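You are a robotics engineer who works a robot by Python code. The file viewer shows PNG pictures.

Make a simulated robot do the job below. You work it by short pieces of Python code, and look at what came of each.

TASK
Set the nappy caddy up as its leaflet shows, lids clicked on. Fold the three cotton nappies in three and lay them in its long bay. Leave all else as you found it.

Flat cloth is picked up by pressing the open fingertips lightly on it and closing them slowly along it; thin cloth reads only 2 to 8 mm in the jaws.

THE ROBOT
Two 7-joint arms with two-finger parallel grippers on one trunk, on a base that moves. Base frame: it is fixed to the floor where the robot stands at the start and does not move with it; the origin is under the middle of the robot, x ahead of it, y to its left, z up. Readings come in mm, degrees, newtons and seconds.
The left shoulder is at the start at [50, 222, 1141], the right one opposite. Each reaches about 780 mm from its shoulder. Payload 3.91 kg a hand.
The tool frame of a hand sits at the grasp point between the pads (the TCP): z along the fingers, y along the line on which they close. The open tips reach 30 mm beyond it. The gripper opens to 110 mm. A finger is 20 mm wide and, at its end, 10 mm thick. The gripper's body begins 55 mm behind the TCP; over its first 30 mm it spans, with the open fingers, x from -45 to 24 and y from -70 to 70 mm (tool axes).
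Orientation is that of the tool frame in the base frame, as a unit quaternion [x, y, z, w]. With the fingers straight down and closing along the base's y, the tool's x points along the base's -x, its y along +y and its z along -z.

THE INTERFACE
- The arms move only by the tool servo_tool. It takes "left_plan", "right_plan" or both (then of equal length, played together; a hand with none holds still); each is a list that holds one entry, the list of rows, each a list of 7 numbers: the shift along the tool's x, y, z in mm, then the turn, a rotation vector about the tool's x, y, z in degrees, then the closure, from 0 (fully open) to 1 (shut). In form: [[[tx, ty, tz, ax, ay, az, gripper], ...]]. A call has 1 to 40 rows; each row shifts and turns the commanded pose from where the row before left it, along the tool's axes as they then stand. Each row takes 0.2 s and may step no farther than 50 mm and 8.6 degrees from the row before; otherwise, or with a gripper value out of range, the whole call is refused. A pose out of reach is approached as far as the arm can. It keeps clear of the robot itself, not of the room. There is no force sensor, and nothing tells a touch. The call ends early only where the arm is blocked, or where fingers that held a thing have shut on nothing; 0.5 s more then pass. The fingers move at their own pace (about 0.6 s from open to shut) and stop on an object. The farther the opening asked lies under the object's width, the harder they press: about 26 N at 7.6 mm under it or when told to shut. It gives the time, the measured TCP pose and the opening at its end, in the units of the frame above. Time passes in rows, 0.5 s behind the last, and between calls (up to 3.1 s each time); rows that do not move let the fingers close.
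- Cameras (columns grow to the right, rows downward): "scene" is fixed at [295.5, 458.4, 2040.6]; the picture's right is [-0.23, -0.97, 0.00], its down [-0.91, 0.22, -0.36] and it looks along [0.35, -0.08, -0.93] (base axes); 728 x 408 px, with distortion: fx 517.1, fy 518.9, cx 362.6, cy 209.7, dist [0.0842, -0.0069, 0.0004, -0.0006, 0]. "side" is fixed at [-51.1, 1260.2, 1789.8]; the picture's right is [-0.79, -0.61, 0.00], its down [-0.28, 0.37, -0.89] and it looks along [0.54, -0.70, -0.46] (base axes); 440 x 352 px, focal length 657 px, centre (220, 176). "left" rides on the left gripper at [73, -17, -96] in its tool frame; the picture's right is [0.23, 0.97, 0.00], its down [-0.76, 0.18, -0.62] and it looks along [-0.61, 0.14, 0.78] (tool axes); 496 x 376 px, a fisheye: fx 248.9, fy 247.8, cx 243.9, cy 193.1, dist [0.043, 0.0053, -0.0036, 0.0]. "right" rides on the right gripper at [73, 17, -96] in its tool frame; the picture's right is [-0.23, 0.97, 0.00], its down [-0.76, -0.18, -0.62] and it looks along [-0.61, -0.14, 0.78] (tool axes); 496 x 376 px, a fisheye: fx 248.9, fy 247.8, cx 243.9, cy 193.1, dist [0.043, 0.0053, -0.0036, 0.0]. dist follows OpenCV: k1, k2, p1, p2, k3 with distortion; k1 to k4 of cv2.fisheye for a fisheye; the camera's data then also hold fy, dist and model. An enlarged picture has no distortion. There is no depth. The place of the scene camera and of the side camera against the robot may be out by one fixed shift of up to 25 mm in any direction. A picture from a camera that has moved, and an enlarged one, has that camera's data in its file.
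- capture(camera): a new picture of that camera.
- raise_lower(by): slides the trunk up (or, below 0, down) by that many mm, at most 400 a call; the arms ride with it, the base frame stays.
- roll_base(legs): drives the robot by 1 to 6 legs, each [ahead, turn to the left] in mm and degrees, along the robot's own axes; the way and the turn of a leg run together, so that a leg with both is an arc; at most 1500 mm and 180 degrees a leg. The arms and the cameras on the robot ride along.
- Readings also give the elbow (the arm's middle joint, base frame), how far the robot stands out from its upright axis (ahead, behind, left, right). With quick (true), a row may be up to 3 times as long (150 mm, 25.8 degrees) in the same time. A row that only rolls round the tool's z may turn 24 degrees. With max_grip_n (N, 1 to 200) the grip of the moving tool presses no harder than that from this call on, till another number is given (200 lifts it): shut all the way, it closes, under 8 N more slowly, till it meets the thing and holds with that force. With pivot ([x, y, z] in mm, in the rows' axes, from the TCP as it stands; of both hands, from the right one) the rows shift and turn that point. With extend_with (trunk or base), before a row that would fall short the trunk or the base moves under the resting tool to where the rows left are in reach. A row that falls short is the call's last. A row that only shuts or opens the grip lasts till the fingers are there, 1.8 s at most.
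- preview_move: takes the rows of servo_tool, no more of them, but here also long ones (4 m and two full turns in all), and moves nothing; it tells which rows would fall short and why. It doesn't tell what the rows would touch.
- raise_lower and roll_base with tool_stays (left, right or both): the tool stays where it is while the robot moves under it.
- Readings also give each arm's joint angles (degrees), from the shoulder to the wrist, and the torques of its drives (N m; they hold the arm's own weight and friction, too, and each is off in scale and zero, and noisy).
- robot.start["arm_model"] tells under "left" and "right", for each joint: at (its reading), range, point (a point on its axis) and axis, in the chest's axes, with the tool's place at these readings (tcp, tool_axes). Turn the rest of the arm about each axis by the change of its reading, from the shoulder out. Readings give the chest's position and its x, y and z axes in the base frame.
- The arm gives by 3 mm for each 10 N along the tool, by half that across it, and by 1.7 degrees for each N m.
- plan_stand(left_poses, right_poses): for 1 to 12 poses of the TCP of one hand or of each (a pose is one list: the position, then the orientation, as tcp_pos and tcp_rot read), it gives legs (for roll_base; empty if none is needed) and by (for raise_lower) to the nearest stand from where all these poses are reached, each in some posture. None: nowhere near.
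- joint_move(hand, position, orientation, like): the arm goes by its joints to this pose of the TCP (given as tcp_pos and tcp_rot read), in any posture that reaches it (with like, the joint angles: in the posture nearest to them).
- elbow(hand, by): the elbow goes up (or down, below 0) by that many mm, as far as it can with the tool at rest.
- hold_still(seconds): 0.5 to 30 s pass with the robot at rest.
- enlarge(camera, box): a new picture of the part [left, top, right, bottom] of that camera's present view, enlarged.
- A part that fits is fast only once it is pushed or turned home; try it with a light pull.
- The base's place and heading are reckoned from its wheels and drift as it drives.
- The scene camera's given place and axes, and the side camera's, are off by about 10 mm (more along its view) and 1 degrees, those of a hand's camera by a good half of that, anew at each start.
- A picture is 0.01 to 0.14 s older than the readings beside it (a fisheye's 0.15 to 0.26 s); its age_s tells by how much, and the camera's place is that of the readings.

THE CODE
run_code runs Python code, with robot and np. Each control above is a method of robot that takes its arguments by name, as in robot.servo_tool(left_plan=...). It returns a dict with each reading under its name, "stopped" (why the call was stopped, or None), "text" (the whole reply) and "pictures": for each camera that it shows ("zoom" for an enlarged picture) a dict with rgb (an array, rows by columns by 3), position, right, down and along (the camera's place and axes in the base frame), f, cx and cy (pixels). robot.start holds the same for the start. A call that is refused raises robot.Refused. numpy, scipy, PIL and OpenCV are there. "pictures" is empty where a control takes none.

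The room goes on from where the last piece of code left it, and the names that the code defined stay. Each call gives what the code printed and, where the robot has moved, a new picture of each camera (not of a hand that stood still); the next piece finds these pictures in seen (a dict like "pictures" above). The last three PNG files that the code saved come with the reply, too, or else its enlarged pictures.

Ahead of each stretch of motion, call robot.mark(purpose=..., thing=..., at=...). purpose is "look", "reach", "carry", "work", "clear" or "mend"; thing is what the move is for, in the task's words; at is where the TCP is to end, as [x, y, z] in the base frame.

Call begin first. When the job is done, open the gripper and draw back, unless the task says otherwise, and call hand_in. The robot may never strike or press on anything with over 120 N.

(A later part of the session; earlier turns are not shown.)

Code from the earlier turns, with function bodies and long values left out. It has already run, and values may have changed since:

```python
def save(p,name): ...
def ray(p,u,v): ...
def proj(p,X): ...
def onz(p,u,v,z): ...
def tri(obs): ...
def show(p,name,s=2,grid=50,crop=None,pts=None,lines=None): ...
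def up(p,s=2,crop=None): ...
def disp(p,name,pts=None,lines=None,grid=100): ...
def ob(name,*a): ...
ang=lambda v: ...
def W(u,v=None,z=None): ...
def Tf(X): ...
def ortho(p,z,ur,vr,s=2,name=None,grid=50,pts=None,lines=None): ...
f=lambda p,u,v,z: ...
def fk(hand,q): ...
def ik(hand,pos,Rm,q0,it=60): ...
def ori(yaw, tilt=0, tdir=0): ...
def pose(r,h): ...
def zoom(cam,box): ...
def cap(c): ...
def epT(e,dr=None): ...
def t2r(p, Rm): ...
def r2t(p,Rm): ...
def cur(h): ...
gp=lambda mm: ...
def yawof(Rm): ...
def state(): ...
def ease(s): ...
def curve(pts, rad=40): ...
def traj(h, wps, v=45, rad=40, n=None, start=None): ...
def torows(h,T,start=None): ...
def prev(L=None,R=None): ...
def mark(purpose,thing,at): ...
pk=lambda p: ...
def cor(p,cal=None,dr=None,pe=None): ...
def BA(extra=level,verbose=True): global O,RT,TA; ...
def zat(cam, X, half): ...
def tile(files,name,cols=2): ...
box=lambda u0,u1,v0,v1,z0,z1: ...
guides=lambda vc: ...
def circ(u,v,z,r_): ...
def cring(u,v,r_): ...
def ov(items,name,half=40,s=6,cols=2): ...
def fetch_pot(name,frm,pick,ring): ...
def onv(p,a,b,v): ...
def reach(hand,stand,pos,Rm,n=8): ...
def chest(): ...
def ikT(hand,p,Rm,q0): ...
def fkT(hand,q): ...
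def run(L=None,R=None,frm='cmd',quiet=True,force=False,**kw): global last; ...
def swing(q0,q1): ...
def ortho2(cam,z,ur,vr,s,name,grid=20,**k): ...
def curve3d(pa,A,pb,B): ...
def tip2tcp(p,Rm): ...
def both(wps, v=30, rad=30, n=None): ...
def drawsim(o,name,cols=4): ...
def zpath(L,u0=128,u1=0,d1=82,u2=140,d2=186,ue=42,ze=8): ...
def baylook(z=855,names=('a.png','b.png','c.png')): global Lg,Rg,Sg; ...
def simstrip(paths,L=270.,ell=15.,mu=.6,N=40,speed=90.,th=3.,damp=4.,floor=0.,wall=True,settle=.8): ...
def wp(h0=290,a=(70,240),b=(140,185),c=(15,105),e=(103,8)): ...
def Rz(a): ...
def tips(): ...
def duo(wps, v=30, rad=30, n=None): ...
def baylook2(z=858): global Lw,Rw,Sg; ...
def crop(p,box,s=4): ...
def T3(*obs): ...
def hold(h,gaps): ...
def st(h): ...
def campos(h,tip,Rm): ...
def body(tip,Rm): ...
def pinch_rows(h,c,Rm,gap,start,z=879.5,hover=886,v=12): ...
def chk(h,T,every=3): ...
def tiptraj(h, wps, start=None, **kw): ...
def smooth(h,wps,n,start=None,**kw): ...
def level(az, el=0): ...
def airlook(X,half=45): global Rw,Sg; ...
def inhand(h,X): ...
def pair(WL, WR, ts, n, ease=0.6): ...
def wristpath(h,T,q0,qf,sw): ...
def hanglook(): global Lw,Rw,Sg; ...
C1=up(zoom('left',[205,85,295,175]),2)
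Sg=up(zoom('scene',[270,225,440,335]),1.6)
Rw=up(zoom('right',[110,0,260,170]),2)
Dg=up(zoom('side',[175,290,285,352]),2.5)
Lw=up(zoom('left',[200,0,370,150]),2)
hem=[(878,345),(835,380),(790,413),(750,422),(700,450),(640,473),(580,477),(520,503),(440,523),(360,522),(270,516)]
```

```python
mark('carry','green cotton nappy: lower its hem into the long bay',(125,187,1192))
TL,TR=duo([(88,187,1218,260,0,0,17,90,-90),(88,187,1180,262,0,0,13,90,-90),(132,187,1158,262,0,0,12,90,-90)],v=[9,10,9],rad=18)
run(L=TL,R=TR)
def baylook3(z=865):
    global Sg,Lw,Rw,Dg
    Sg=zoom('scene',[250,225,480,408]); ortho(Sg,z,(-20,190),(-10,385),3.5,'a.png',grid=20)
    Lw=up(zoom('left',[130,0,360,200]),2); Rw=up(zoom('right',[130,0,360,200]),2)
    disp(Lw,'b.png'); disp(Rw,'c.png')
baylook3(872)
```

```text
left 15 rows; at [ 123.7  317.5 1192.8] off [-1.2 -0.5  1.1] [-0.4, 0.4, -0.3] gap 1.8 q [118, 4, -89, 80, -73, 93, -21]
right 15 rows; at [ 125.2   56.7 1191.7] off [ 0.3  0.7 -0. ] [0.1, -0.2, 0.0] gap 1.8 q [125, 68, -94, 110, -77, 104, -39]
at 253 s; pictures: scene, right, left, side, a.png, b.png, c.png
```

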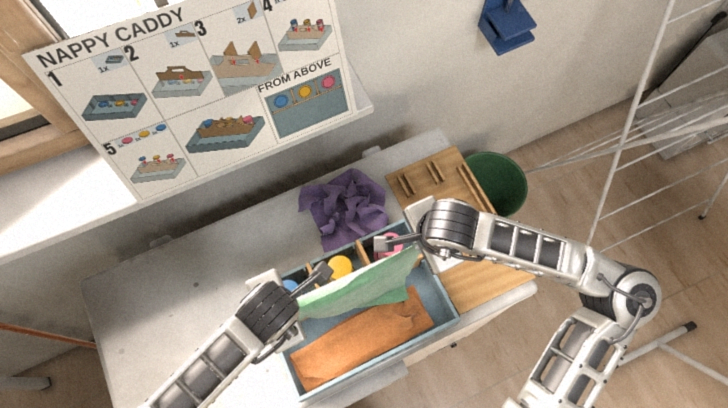

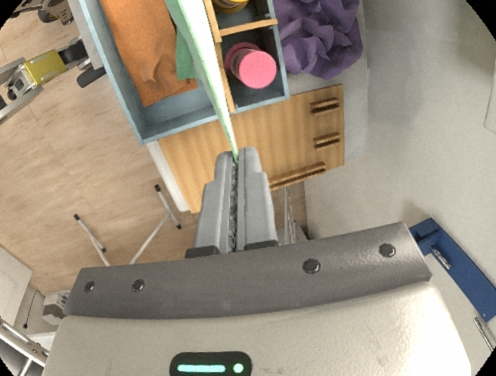

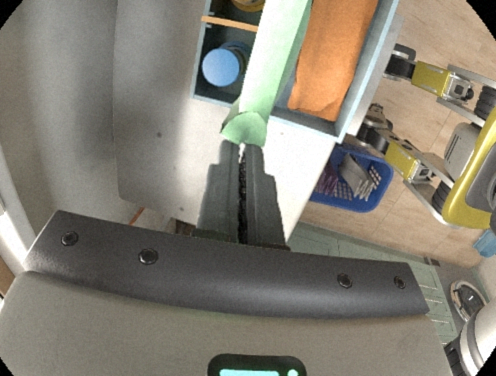

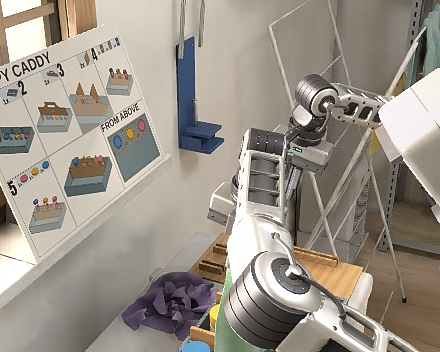

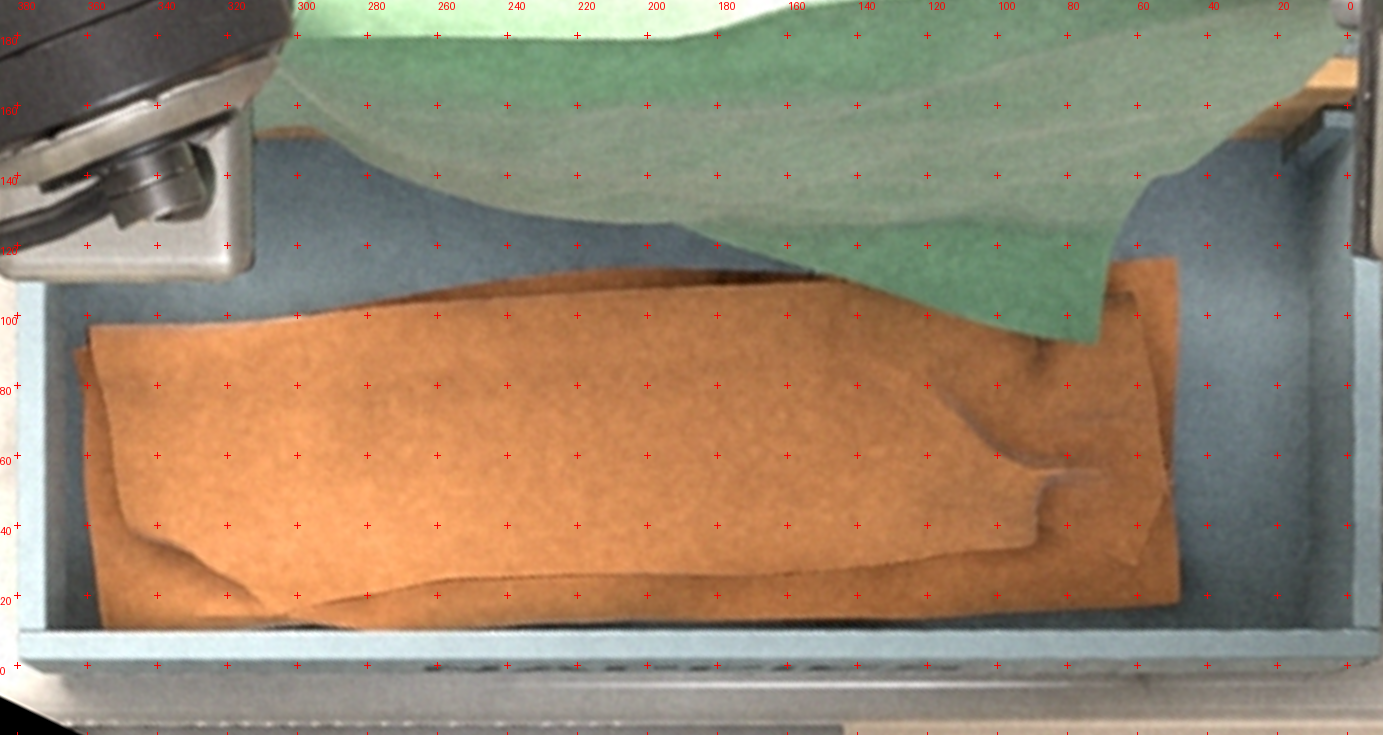

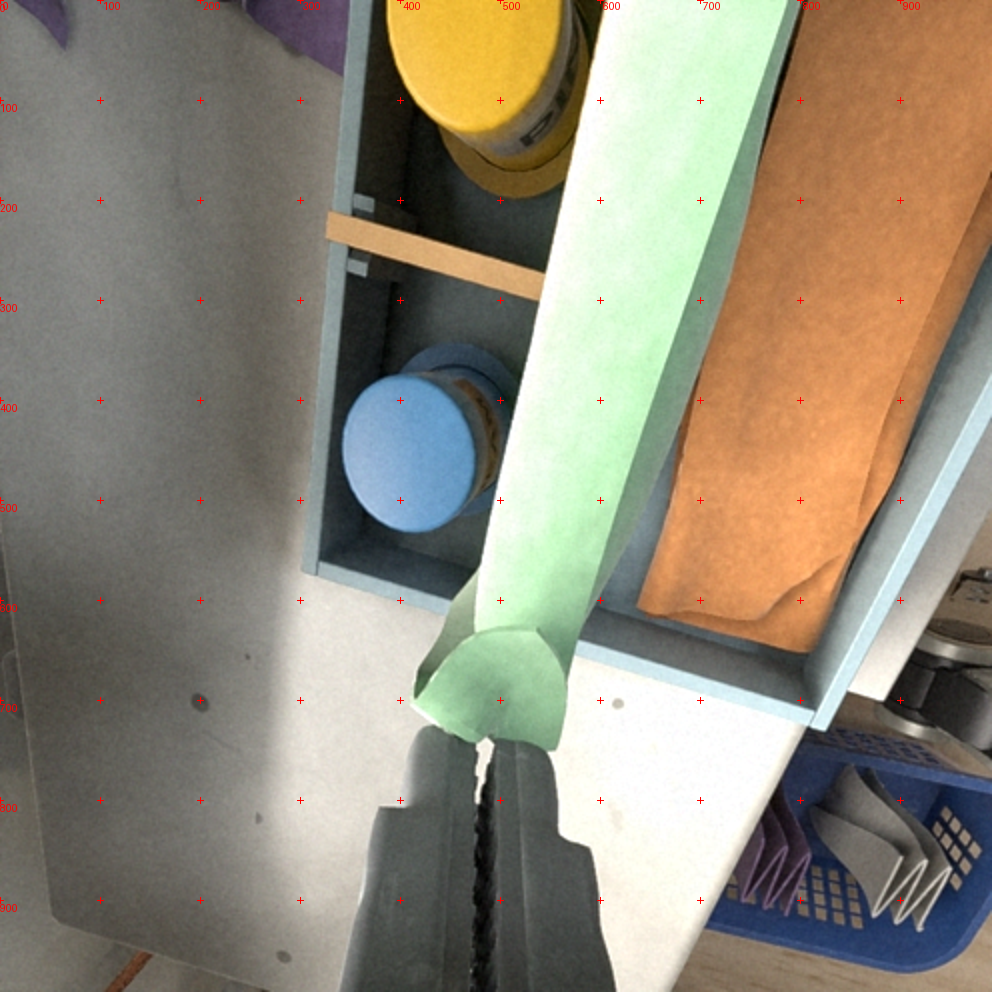

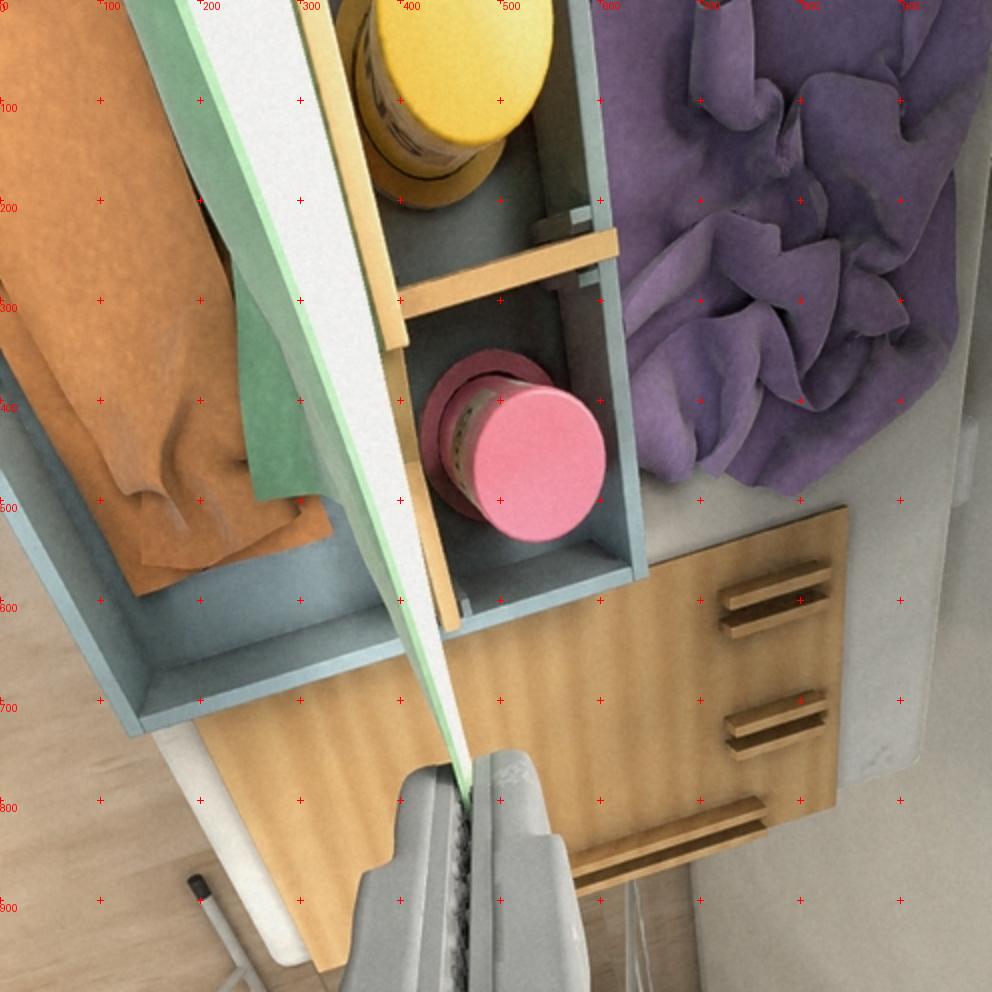

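```python
mark('carry','green cotton nappy: hang its hem level by the divider',(137,190,1210))
TL,TR=duo([(144,190,1176,262,0,32,12,90,-90)],n=6)
run(L=TL,R=TR)
baylook3(870)
Dg=up(zoom('side',[175,290,285,352]),2.5)
```

```text
left 6 rows; at [ 136.   319.4 1195.3] off [-0.8 -0.6  1.6] [-0.5, 0.3, -0.3] gap 1.8 q [118, 4, -89, 77, -74, 93, -23]
right 6 rows; at [ 137.    60.3 1225.5] off [ 0.2  0.3 -0.2] [0.1, -0.2, 0.0] gap 1.8 q [126, 63, -92, 103, -76, 108, -41]
at 256 s; pictures: scene, right, left, side, a.png, b.png, c.png
```

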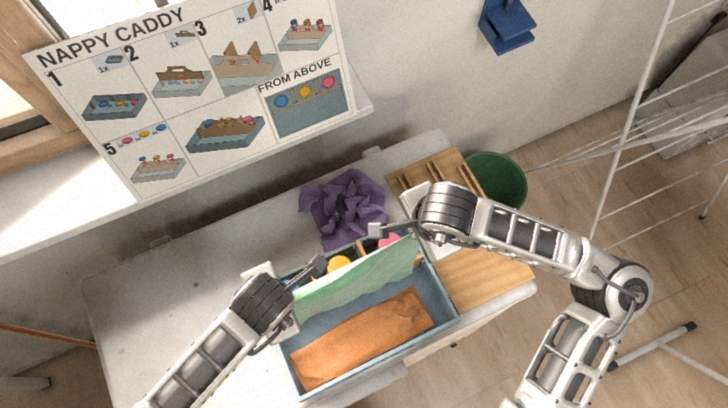

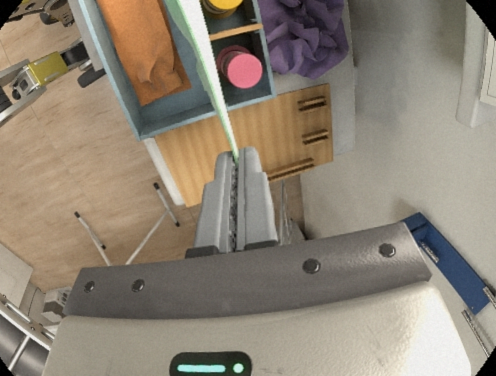

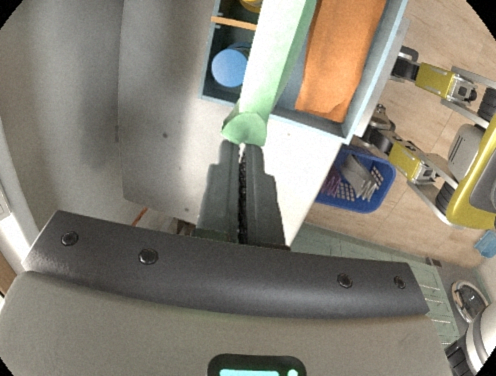

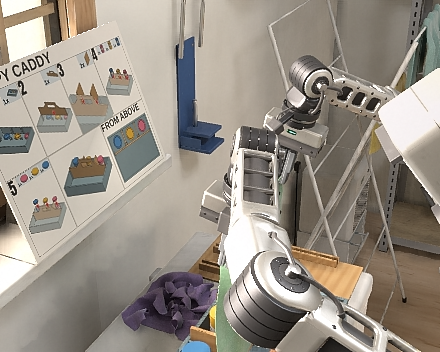

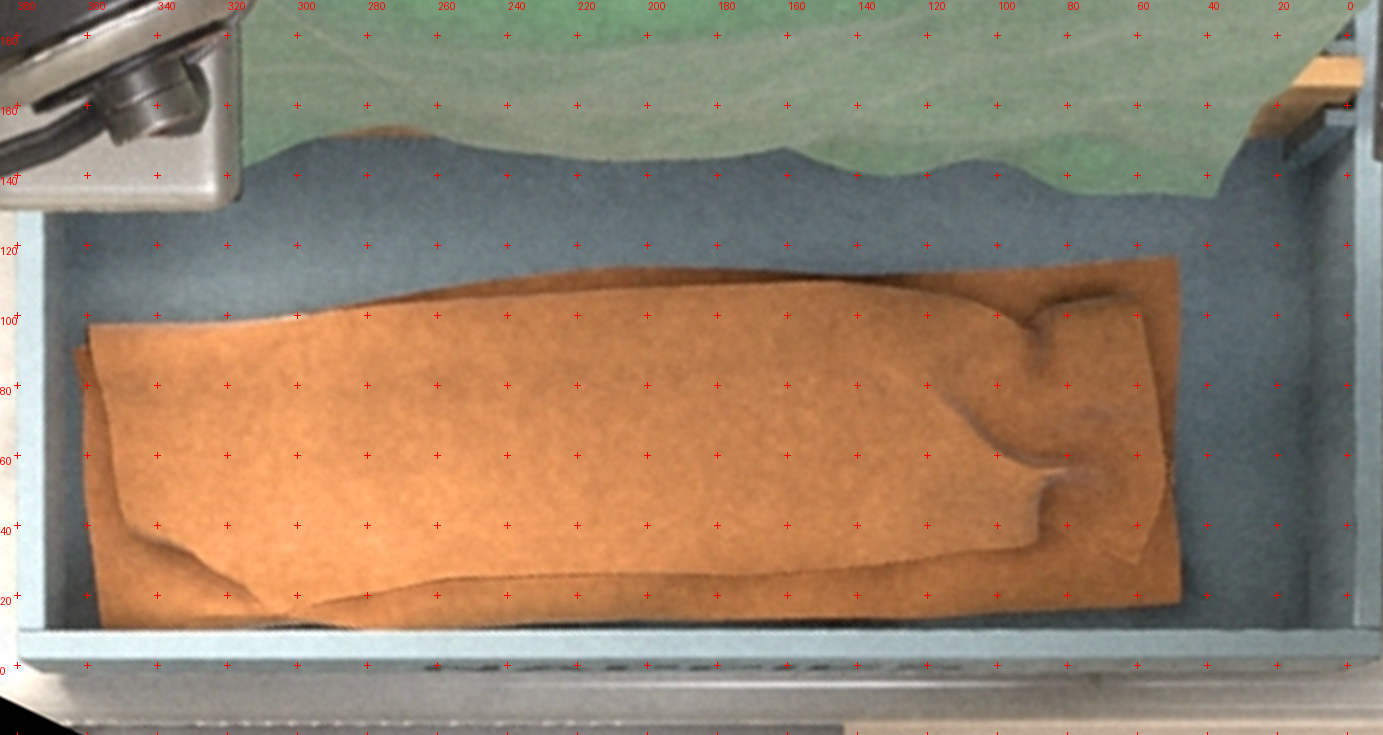

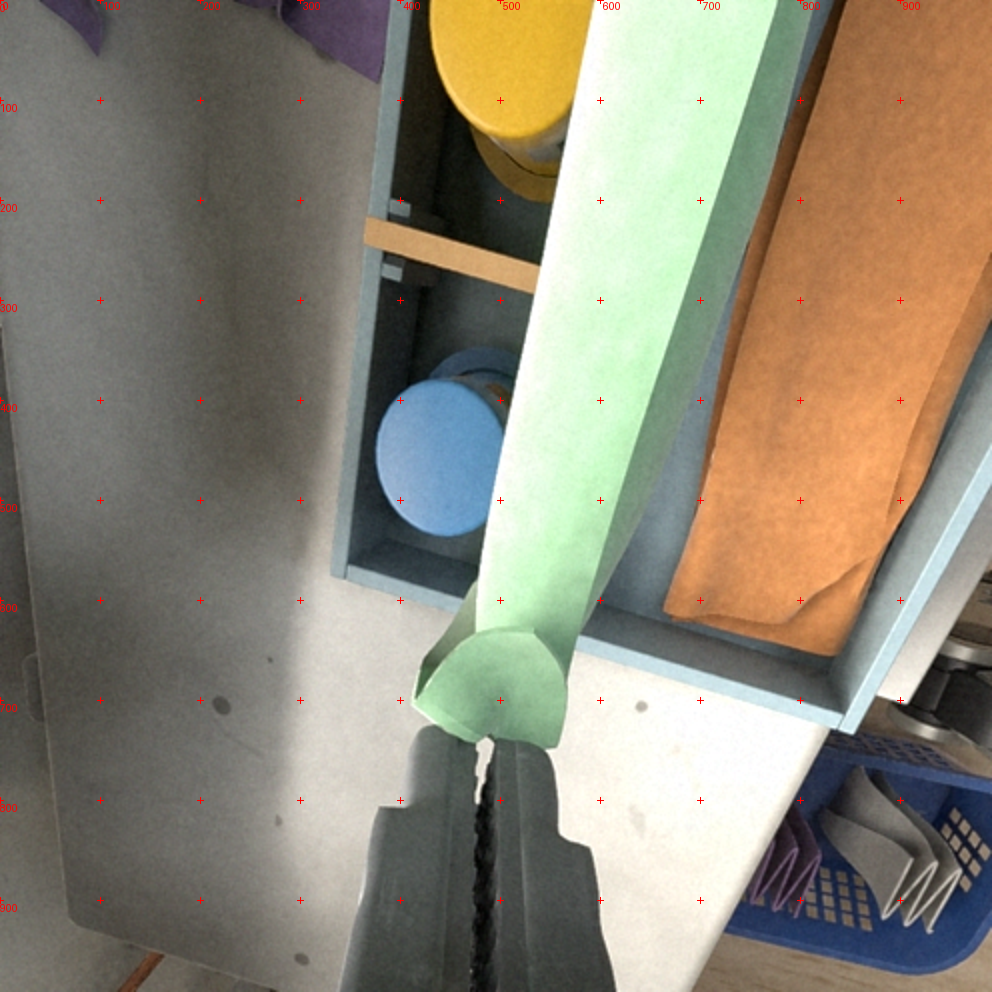

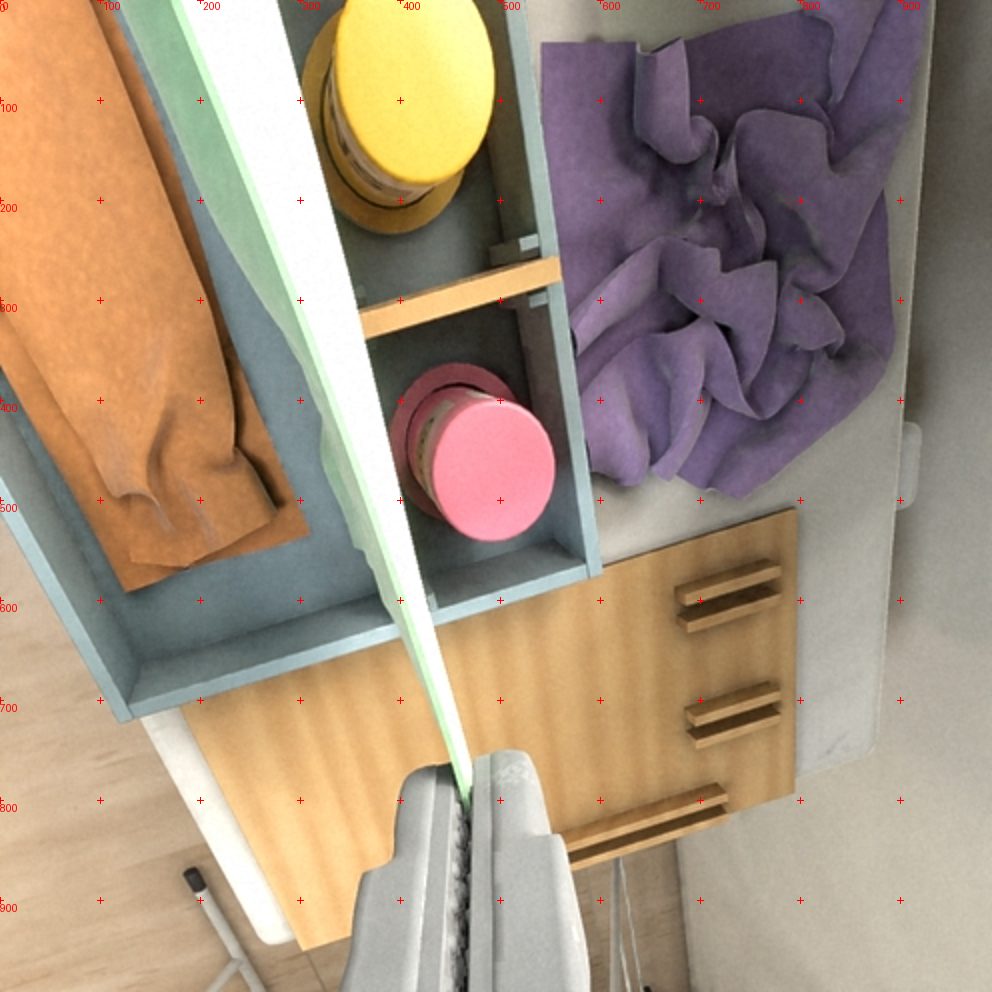

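```python
def along_ray(p,X,q,zs):
    o=Tf(cor(p)['position']); X=np.array(X,float)
    for z in zs:
        Y=o+(X-o)*(z-o[2])/(X[2]-o[2]); print(z,np.round(Y),np.round(proj(cor(q),W(Y))[0]))
along_ray(Sg,(134,38,870),Rw,(855,865,875,885,895))
Rz_=up(zoom('right',[175,70,245,140]),2); disp(Rz_,'a.png'); along_ray(Sg,(134,38,870),Rz_,(855,865,875,885,895))
disp(Dg,'b.png')
Sz_=up(zat('scene',(140,320,880),35),1.5); disp(Sz_,'c.png')
```

```text
855 [137.  35. 855.] [350. 542.]
865 [135.  37. 865.] [347. 544.]
875 [133.  39. 875.] [344. 545.]
885 [131.  41. 885.] [340. 547.]
895 [130.  43. 895.] [337. 549.]
855 [137.  35. 855.] [427. 311.]
865 [135.  37. 865.] [416. 317.]
875 [133.  39. 875.] [405. 324.]
885 [131.  41. 885.] [392. 330.]
895 [130.  43. 895.] [380. 337.]
at 256 s; pictures: a.png, b.png, c.png
```

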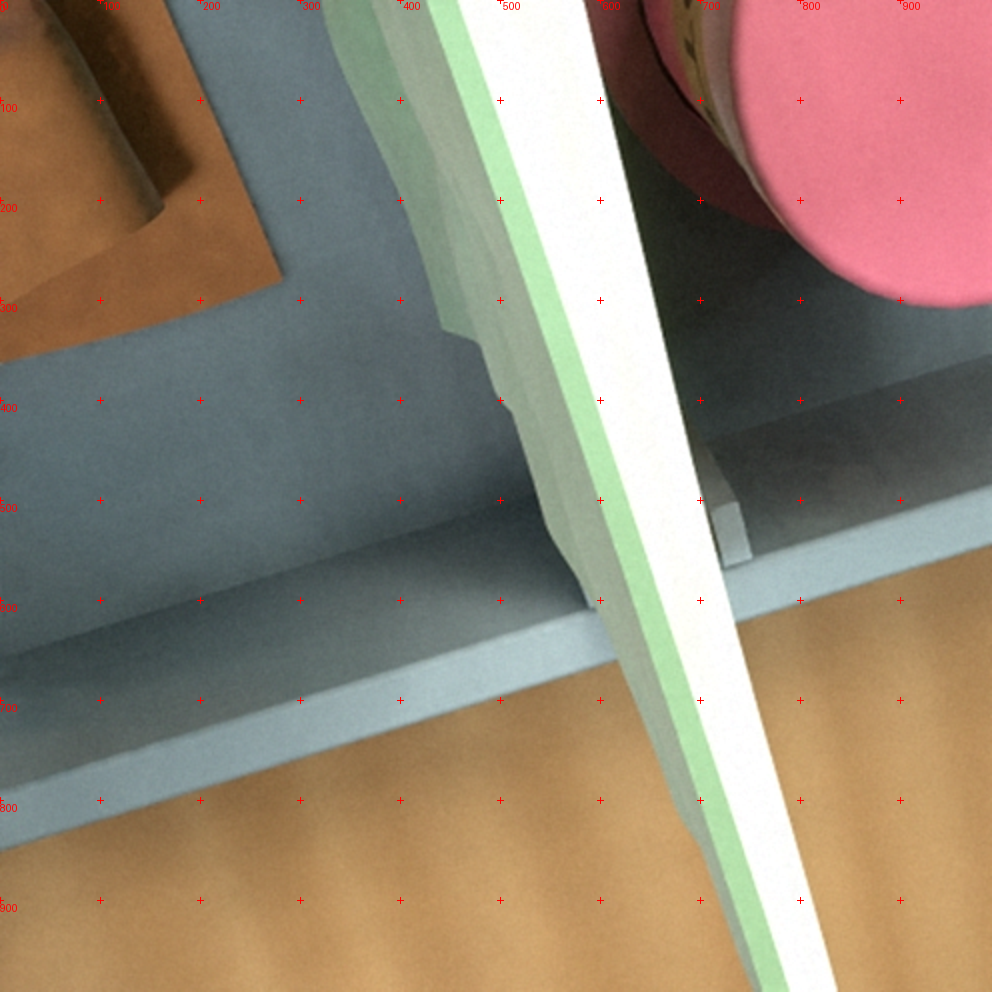

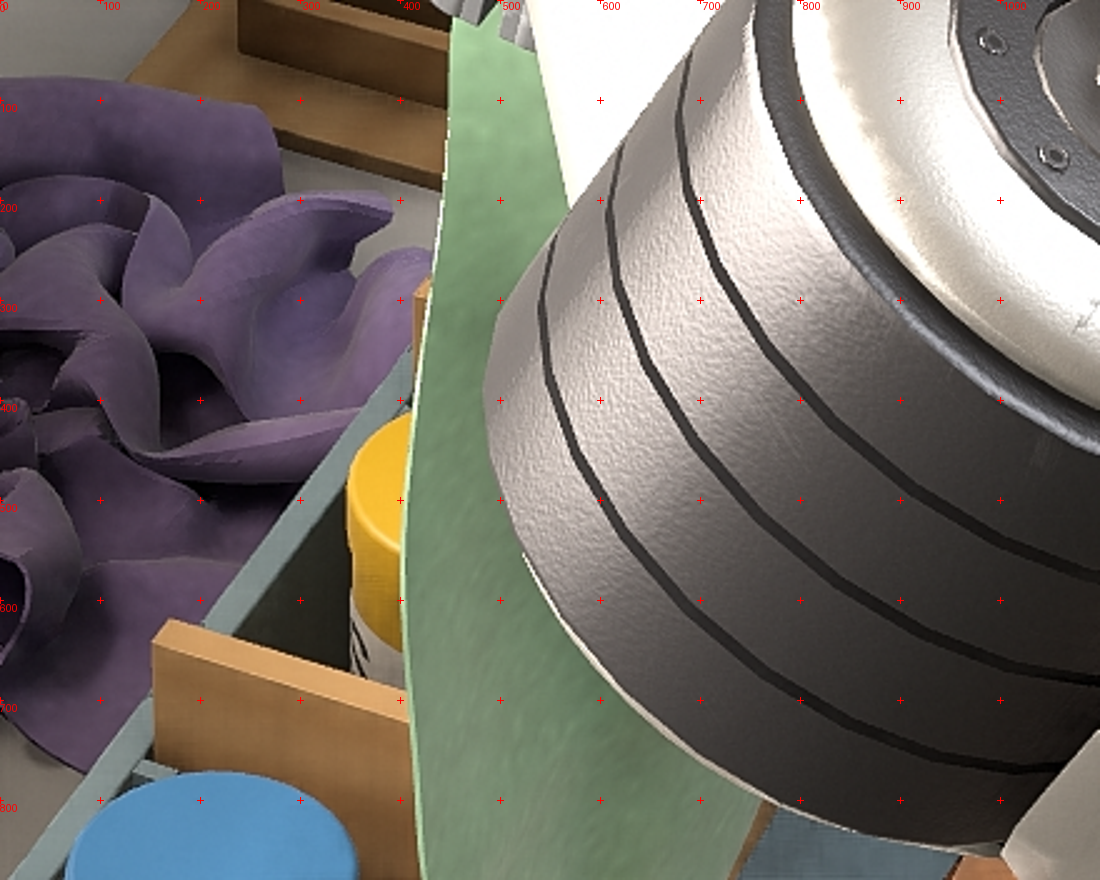

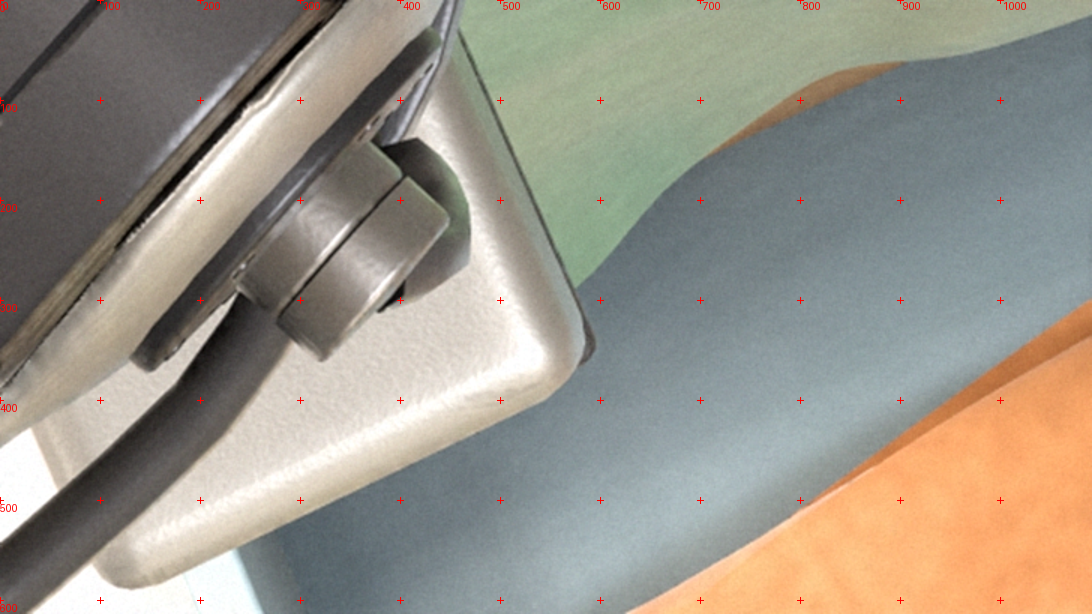

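```python
pre3=[(142,320),(142,299),(85,283),(48,250),(18,212)]
cands=[[(30,192),(90,160),(132,112),(130,72),(95,38),(52,20)],
       [(25,190),(80,160),(128,118),(128,72),(95,38),(52,20)],
       [(35,195),(95,165),(135,120),(130,75),(95,38),(52,20)],
       [(22,185),(80,152),(126,108),(126,68),(92,36),(48,20)]]
paths=[];els=[];mus=[]
for el,mu in ((13,.6),(16,.6),(19,.6)):
    for c_ in cands: paths.append(pre3+c_); els.append(el); mus.append(mu)
o=simstrip(paths,L=303,ell=els,mu=mus,N=42,floor=6)
drawsim(o,'a.png',cols=4)
```

```text
at 256 s; pictures: a.png
```

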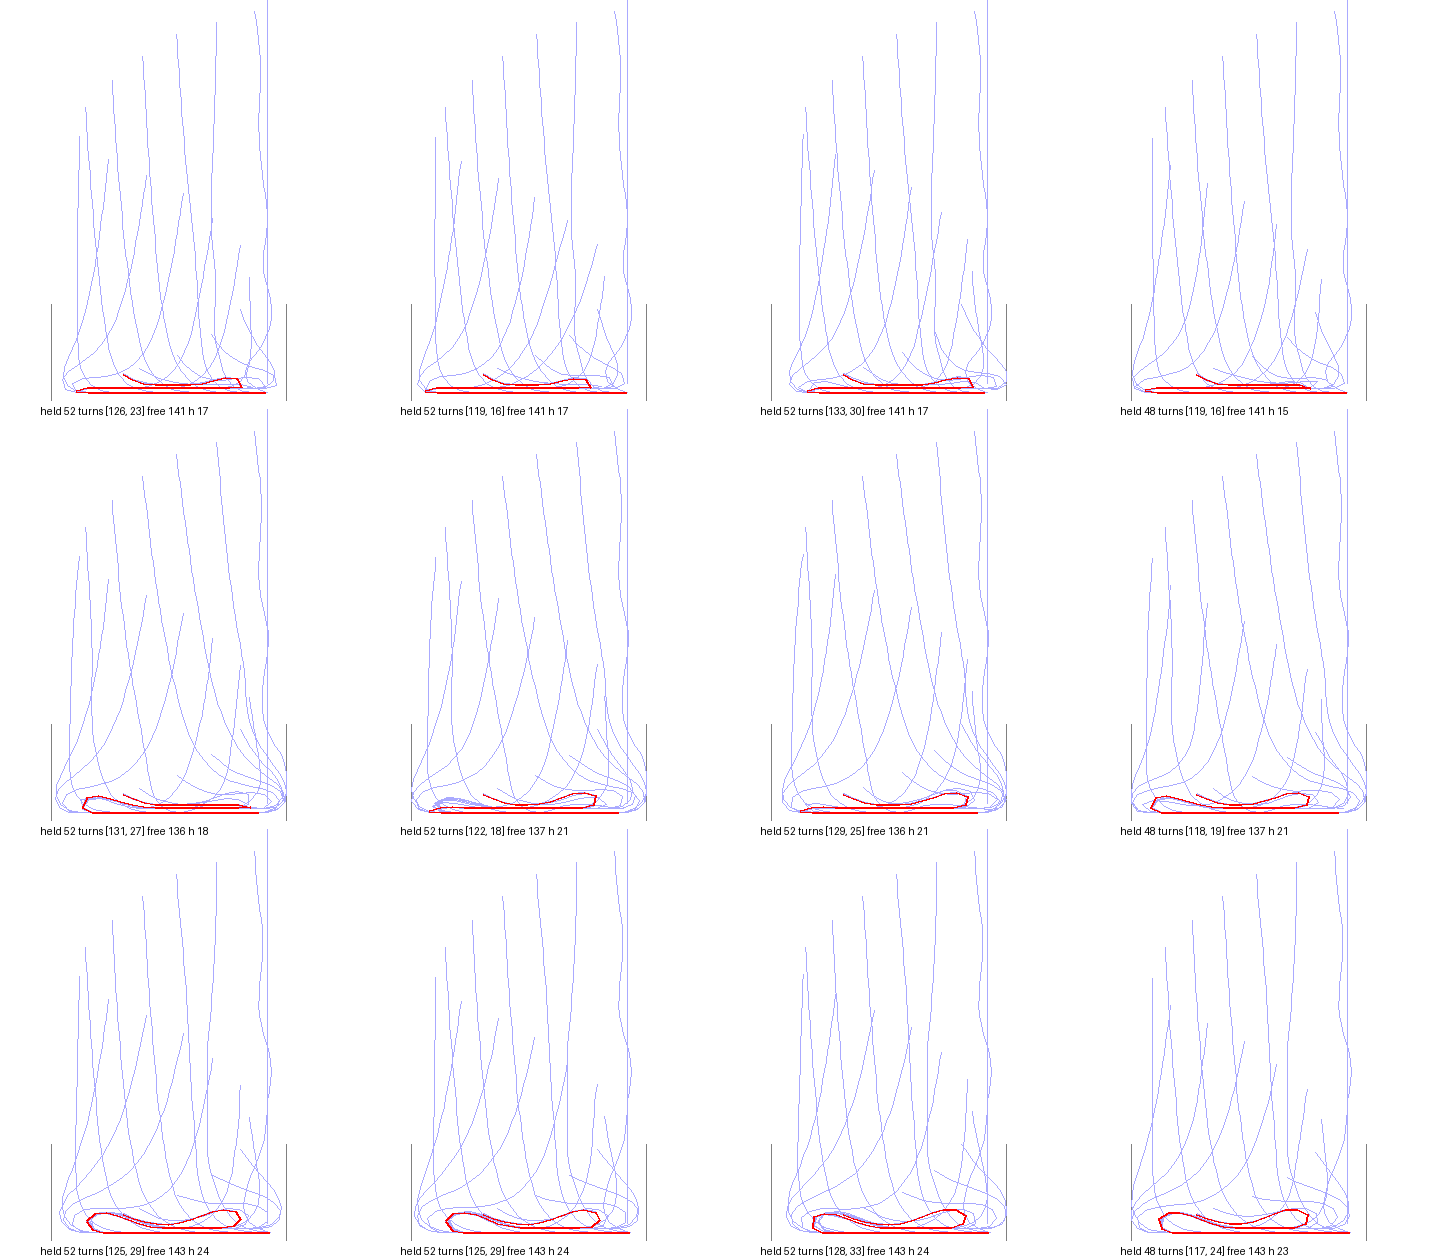

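```python
mark('work','green cotton nappy: lay first third in the long bay',(82,194,1167))
TL,TR=duo([(150,192,852+296,262,0,28,12,90,-90),(88,194,852+280,262,0,26,8,90,-90)],v=[11,18],rad=10)
run(L=TL,R=TR)
baylook3(860)
Lw=up(zoom('left',[0,0,496,130]),3); Rw=up(zoom('right',[0,0,496,130]),3)
ortho(Lw,856,(0,170),(0,385),3.5,'b.png',grid=20); ortho(Rw,856,(0,170),(0,385),3.5,'c.png',grid=20)
```

```text
left 8 rows; at [  82.2  324.  1155. ] off [-1.  -0.4  1.9] [-0.4, 0.2, -0.3] gap 1.8 q [116, 8, -90, 92, -72, 91, -13]
right 8 rows; at [  83.7   63.6 1178.9] off [ 0.5 -0.  -0.2] [0.2, 0.1, 0.0] gap 1.8 q [123, 71, -91, 118, -72, 107, -33]
at 258 s; pictures: scene, right, left, side, a.png, b.png, c.png
```

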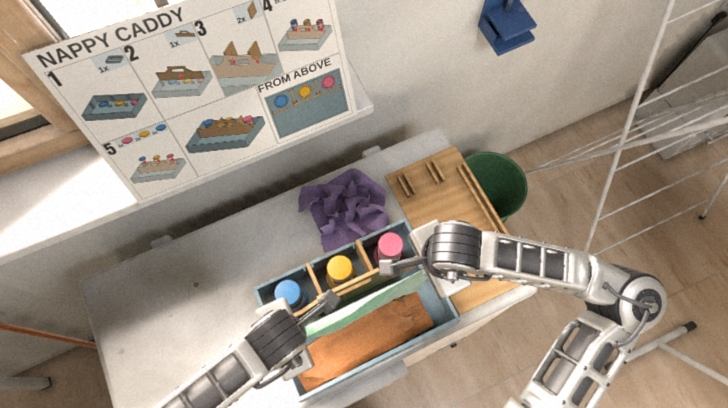

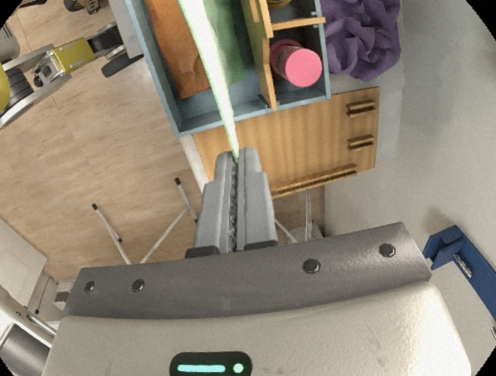

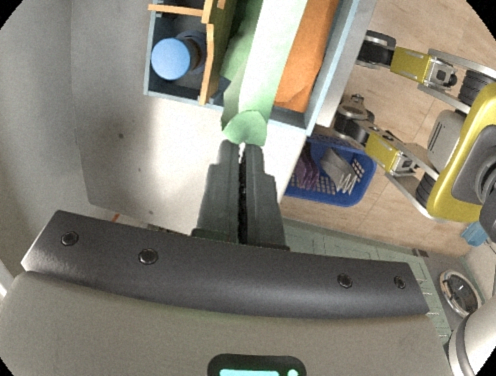

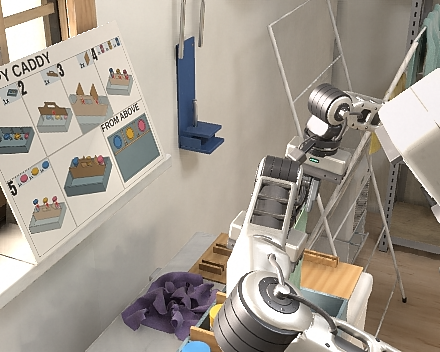

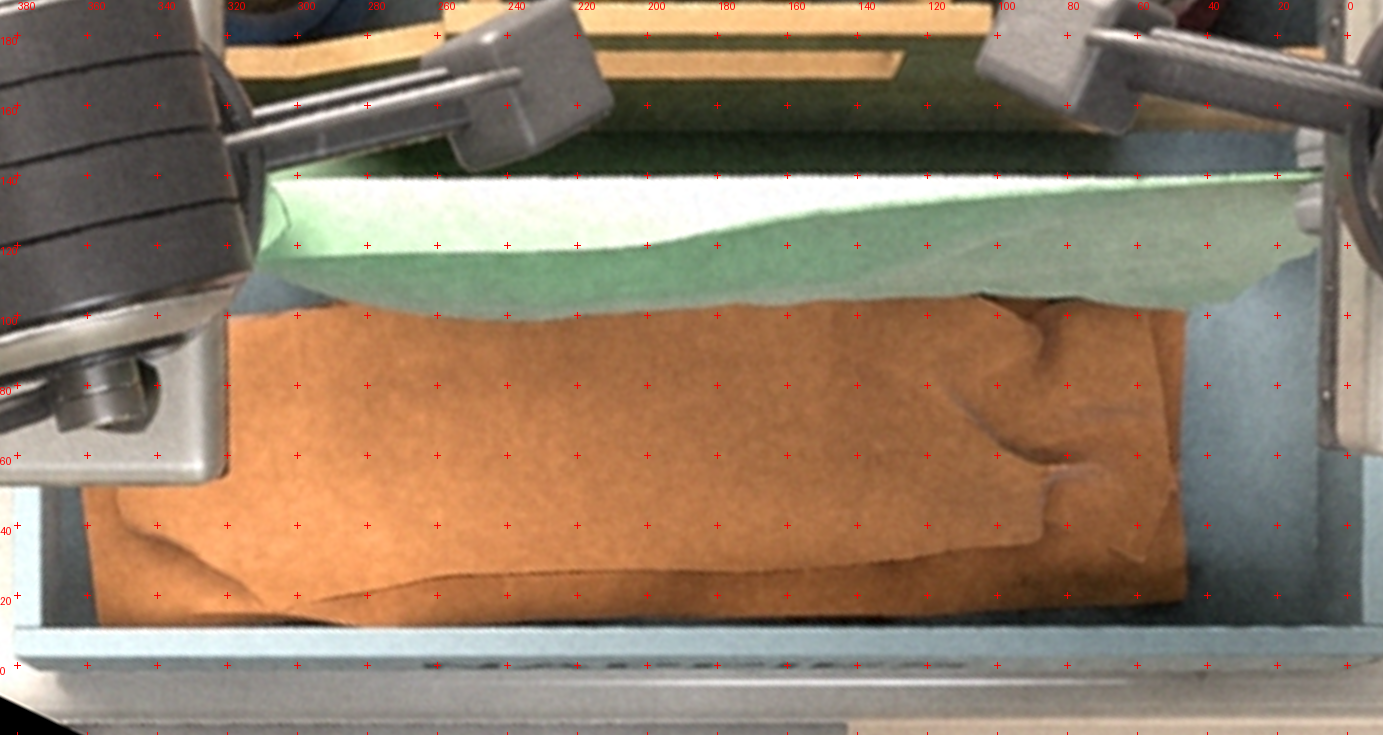

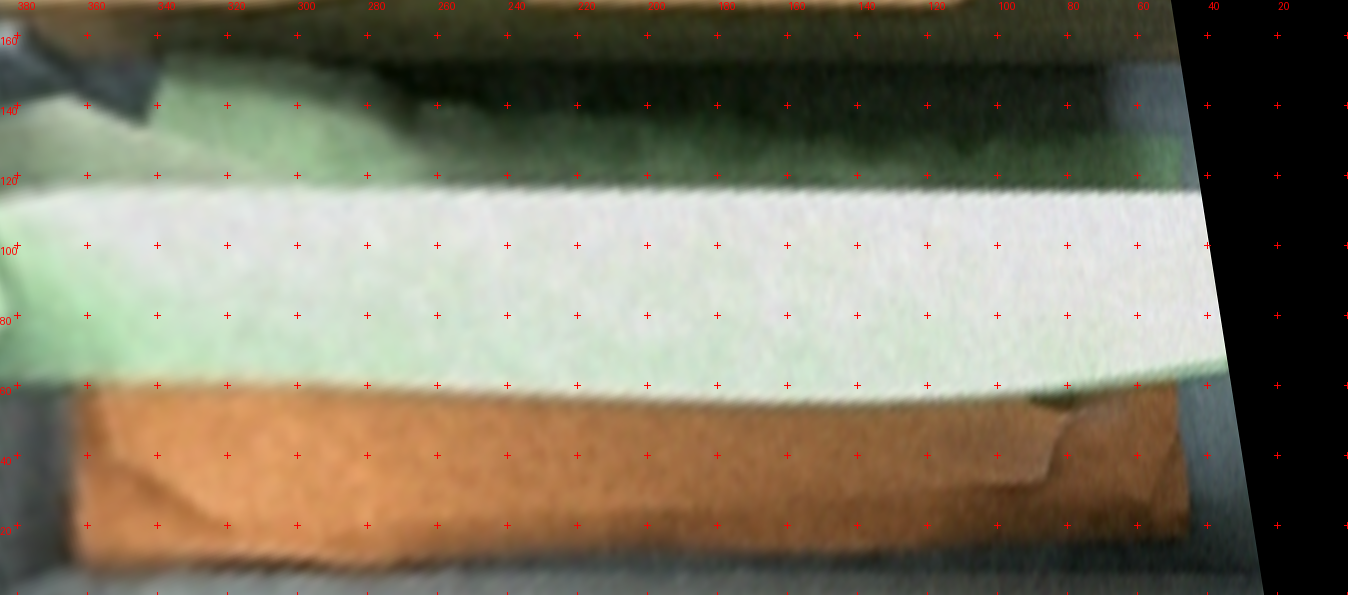

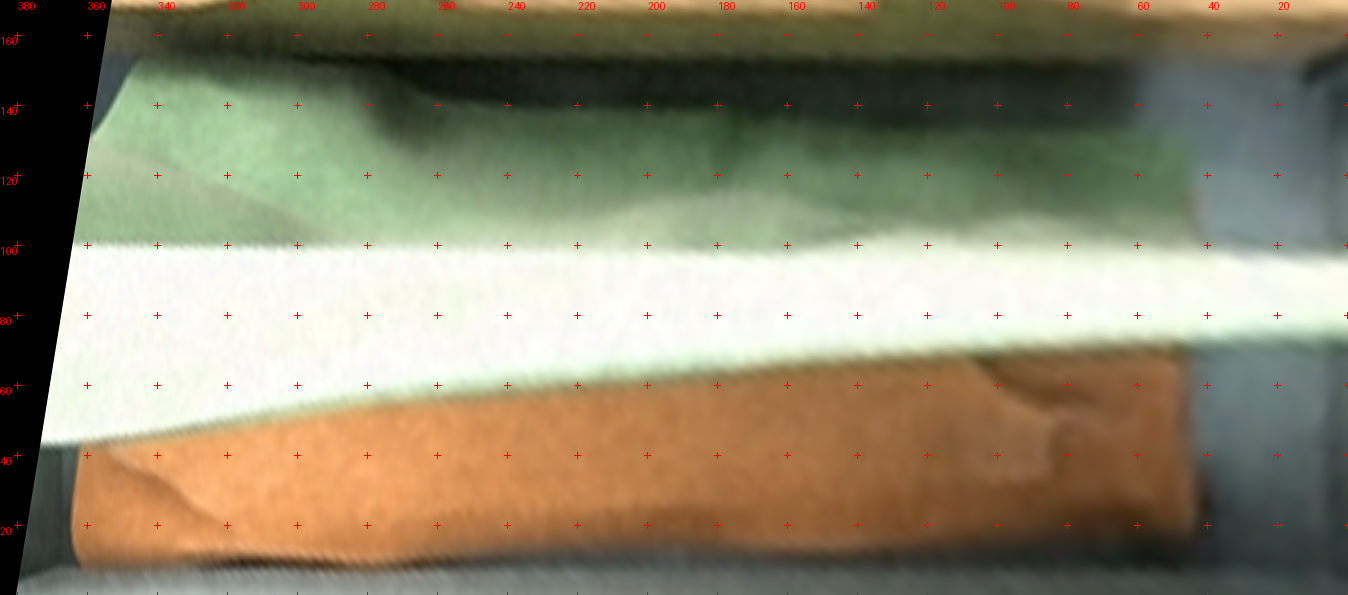

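```python
C1=up(zoom('left',[205,10,275,110]),2); disp(C1,'a.png')
C2=up(zoom('right',[130,0,230,60]),2); disp(C2,'b.png')
Dg=up(zoom('side',[175,290,285,352]),2.5); disp(Dg,'c.png')
```

```text
at 258 s; pictures: a.png, b.png, c.png
```

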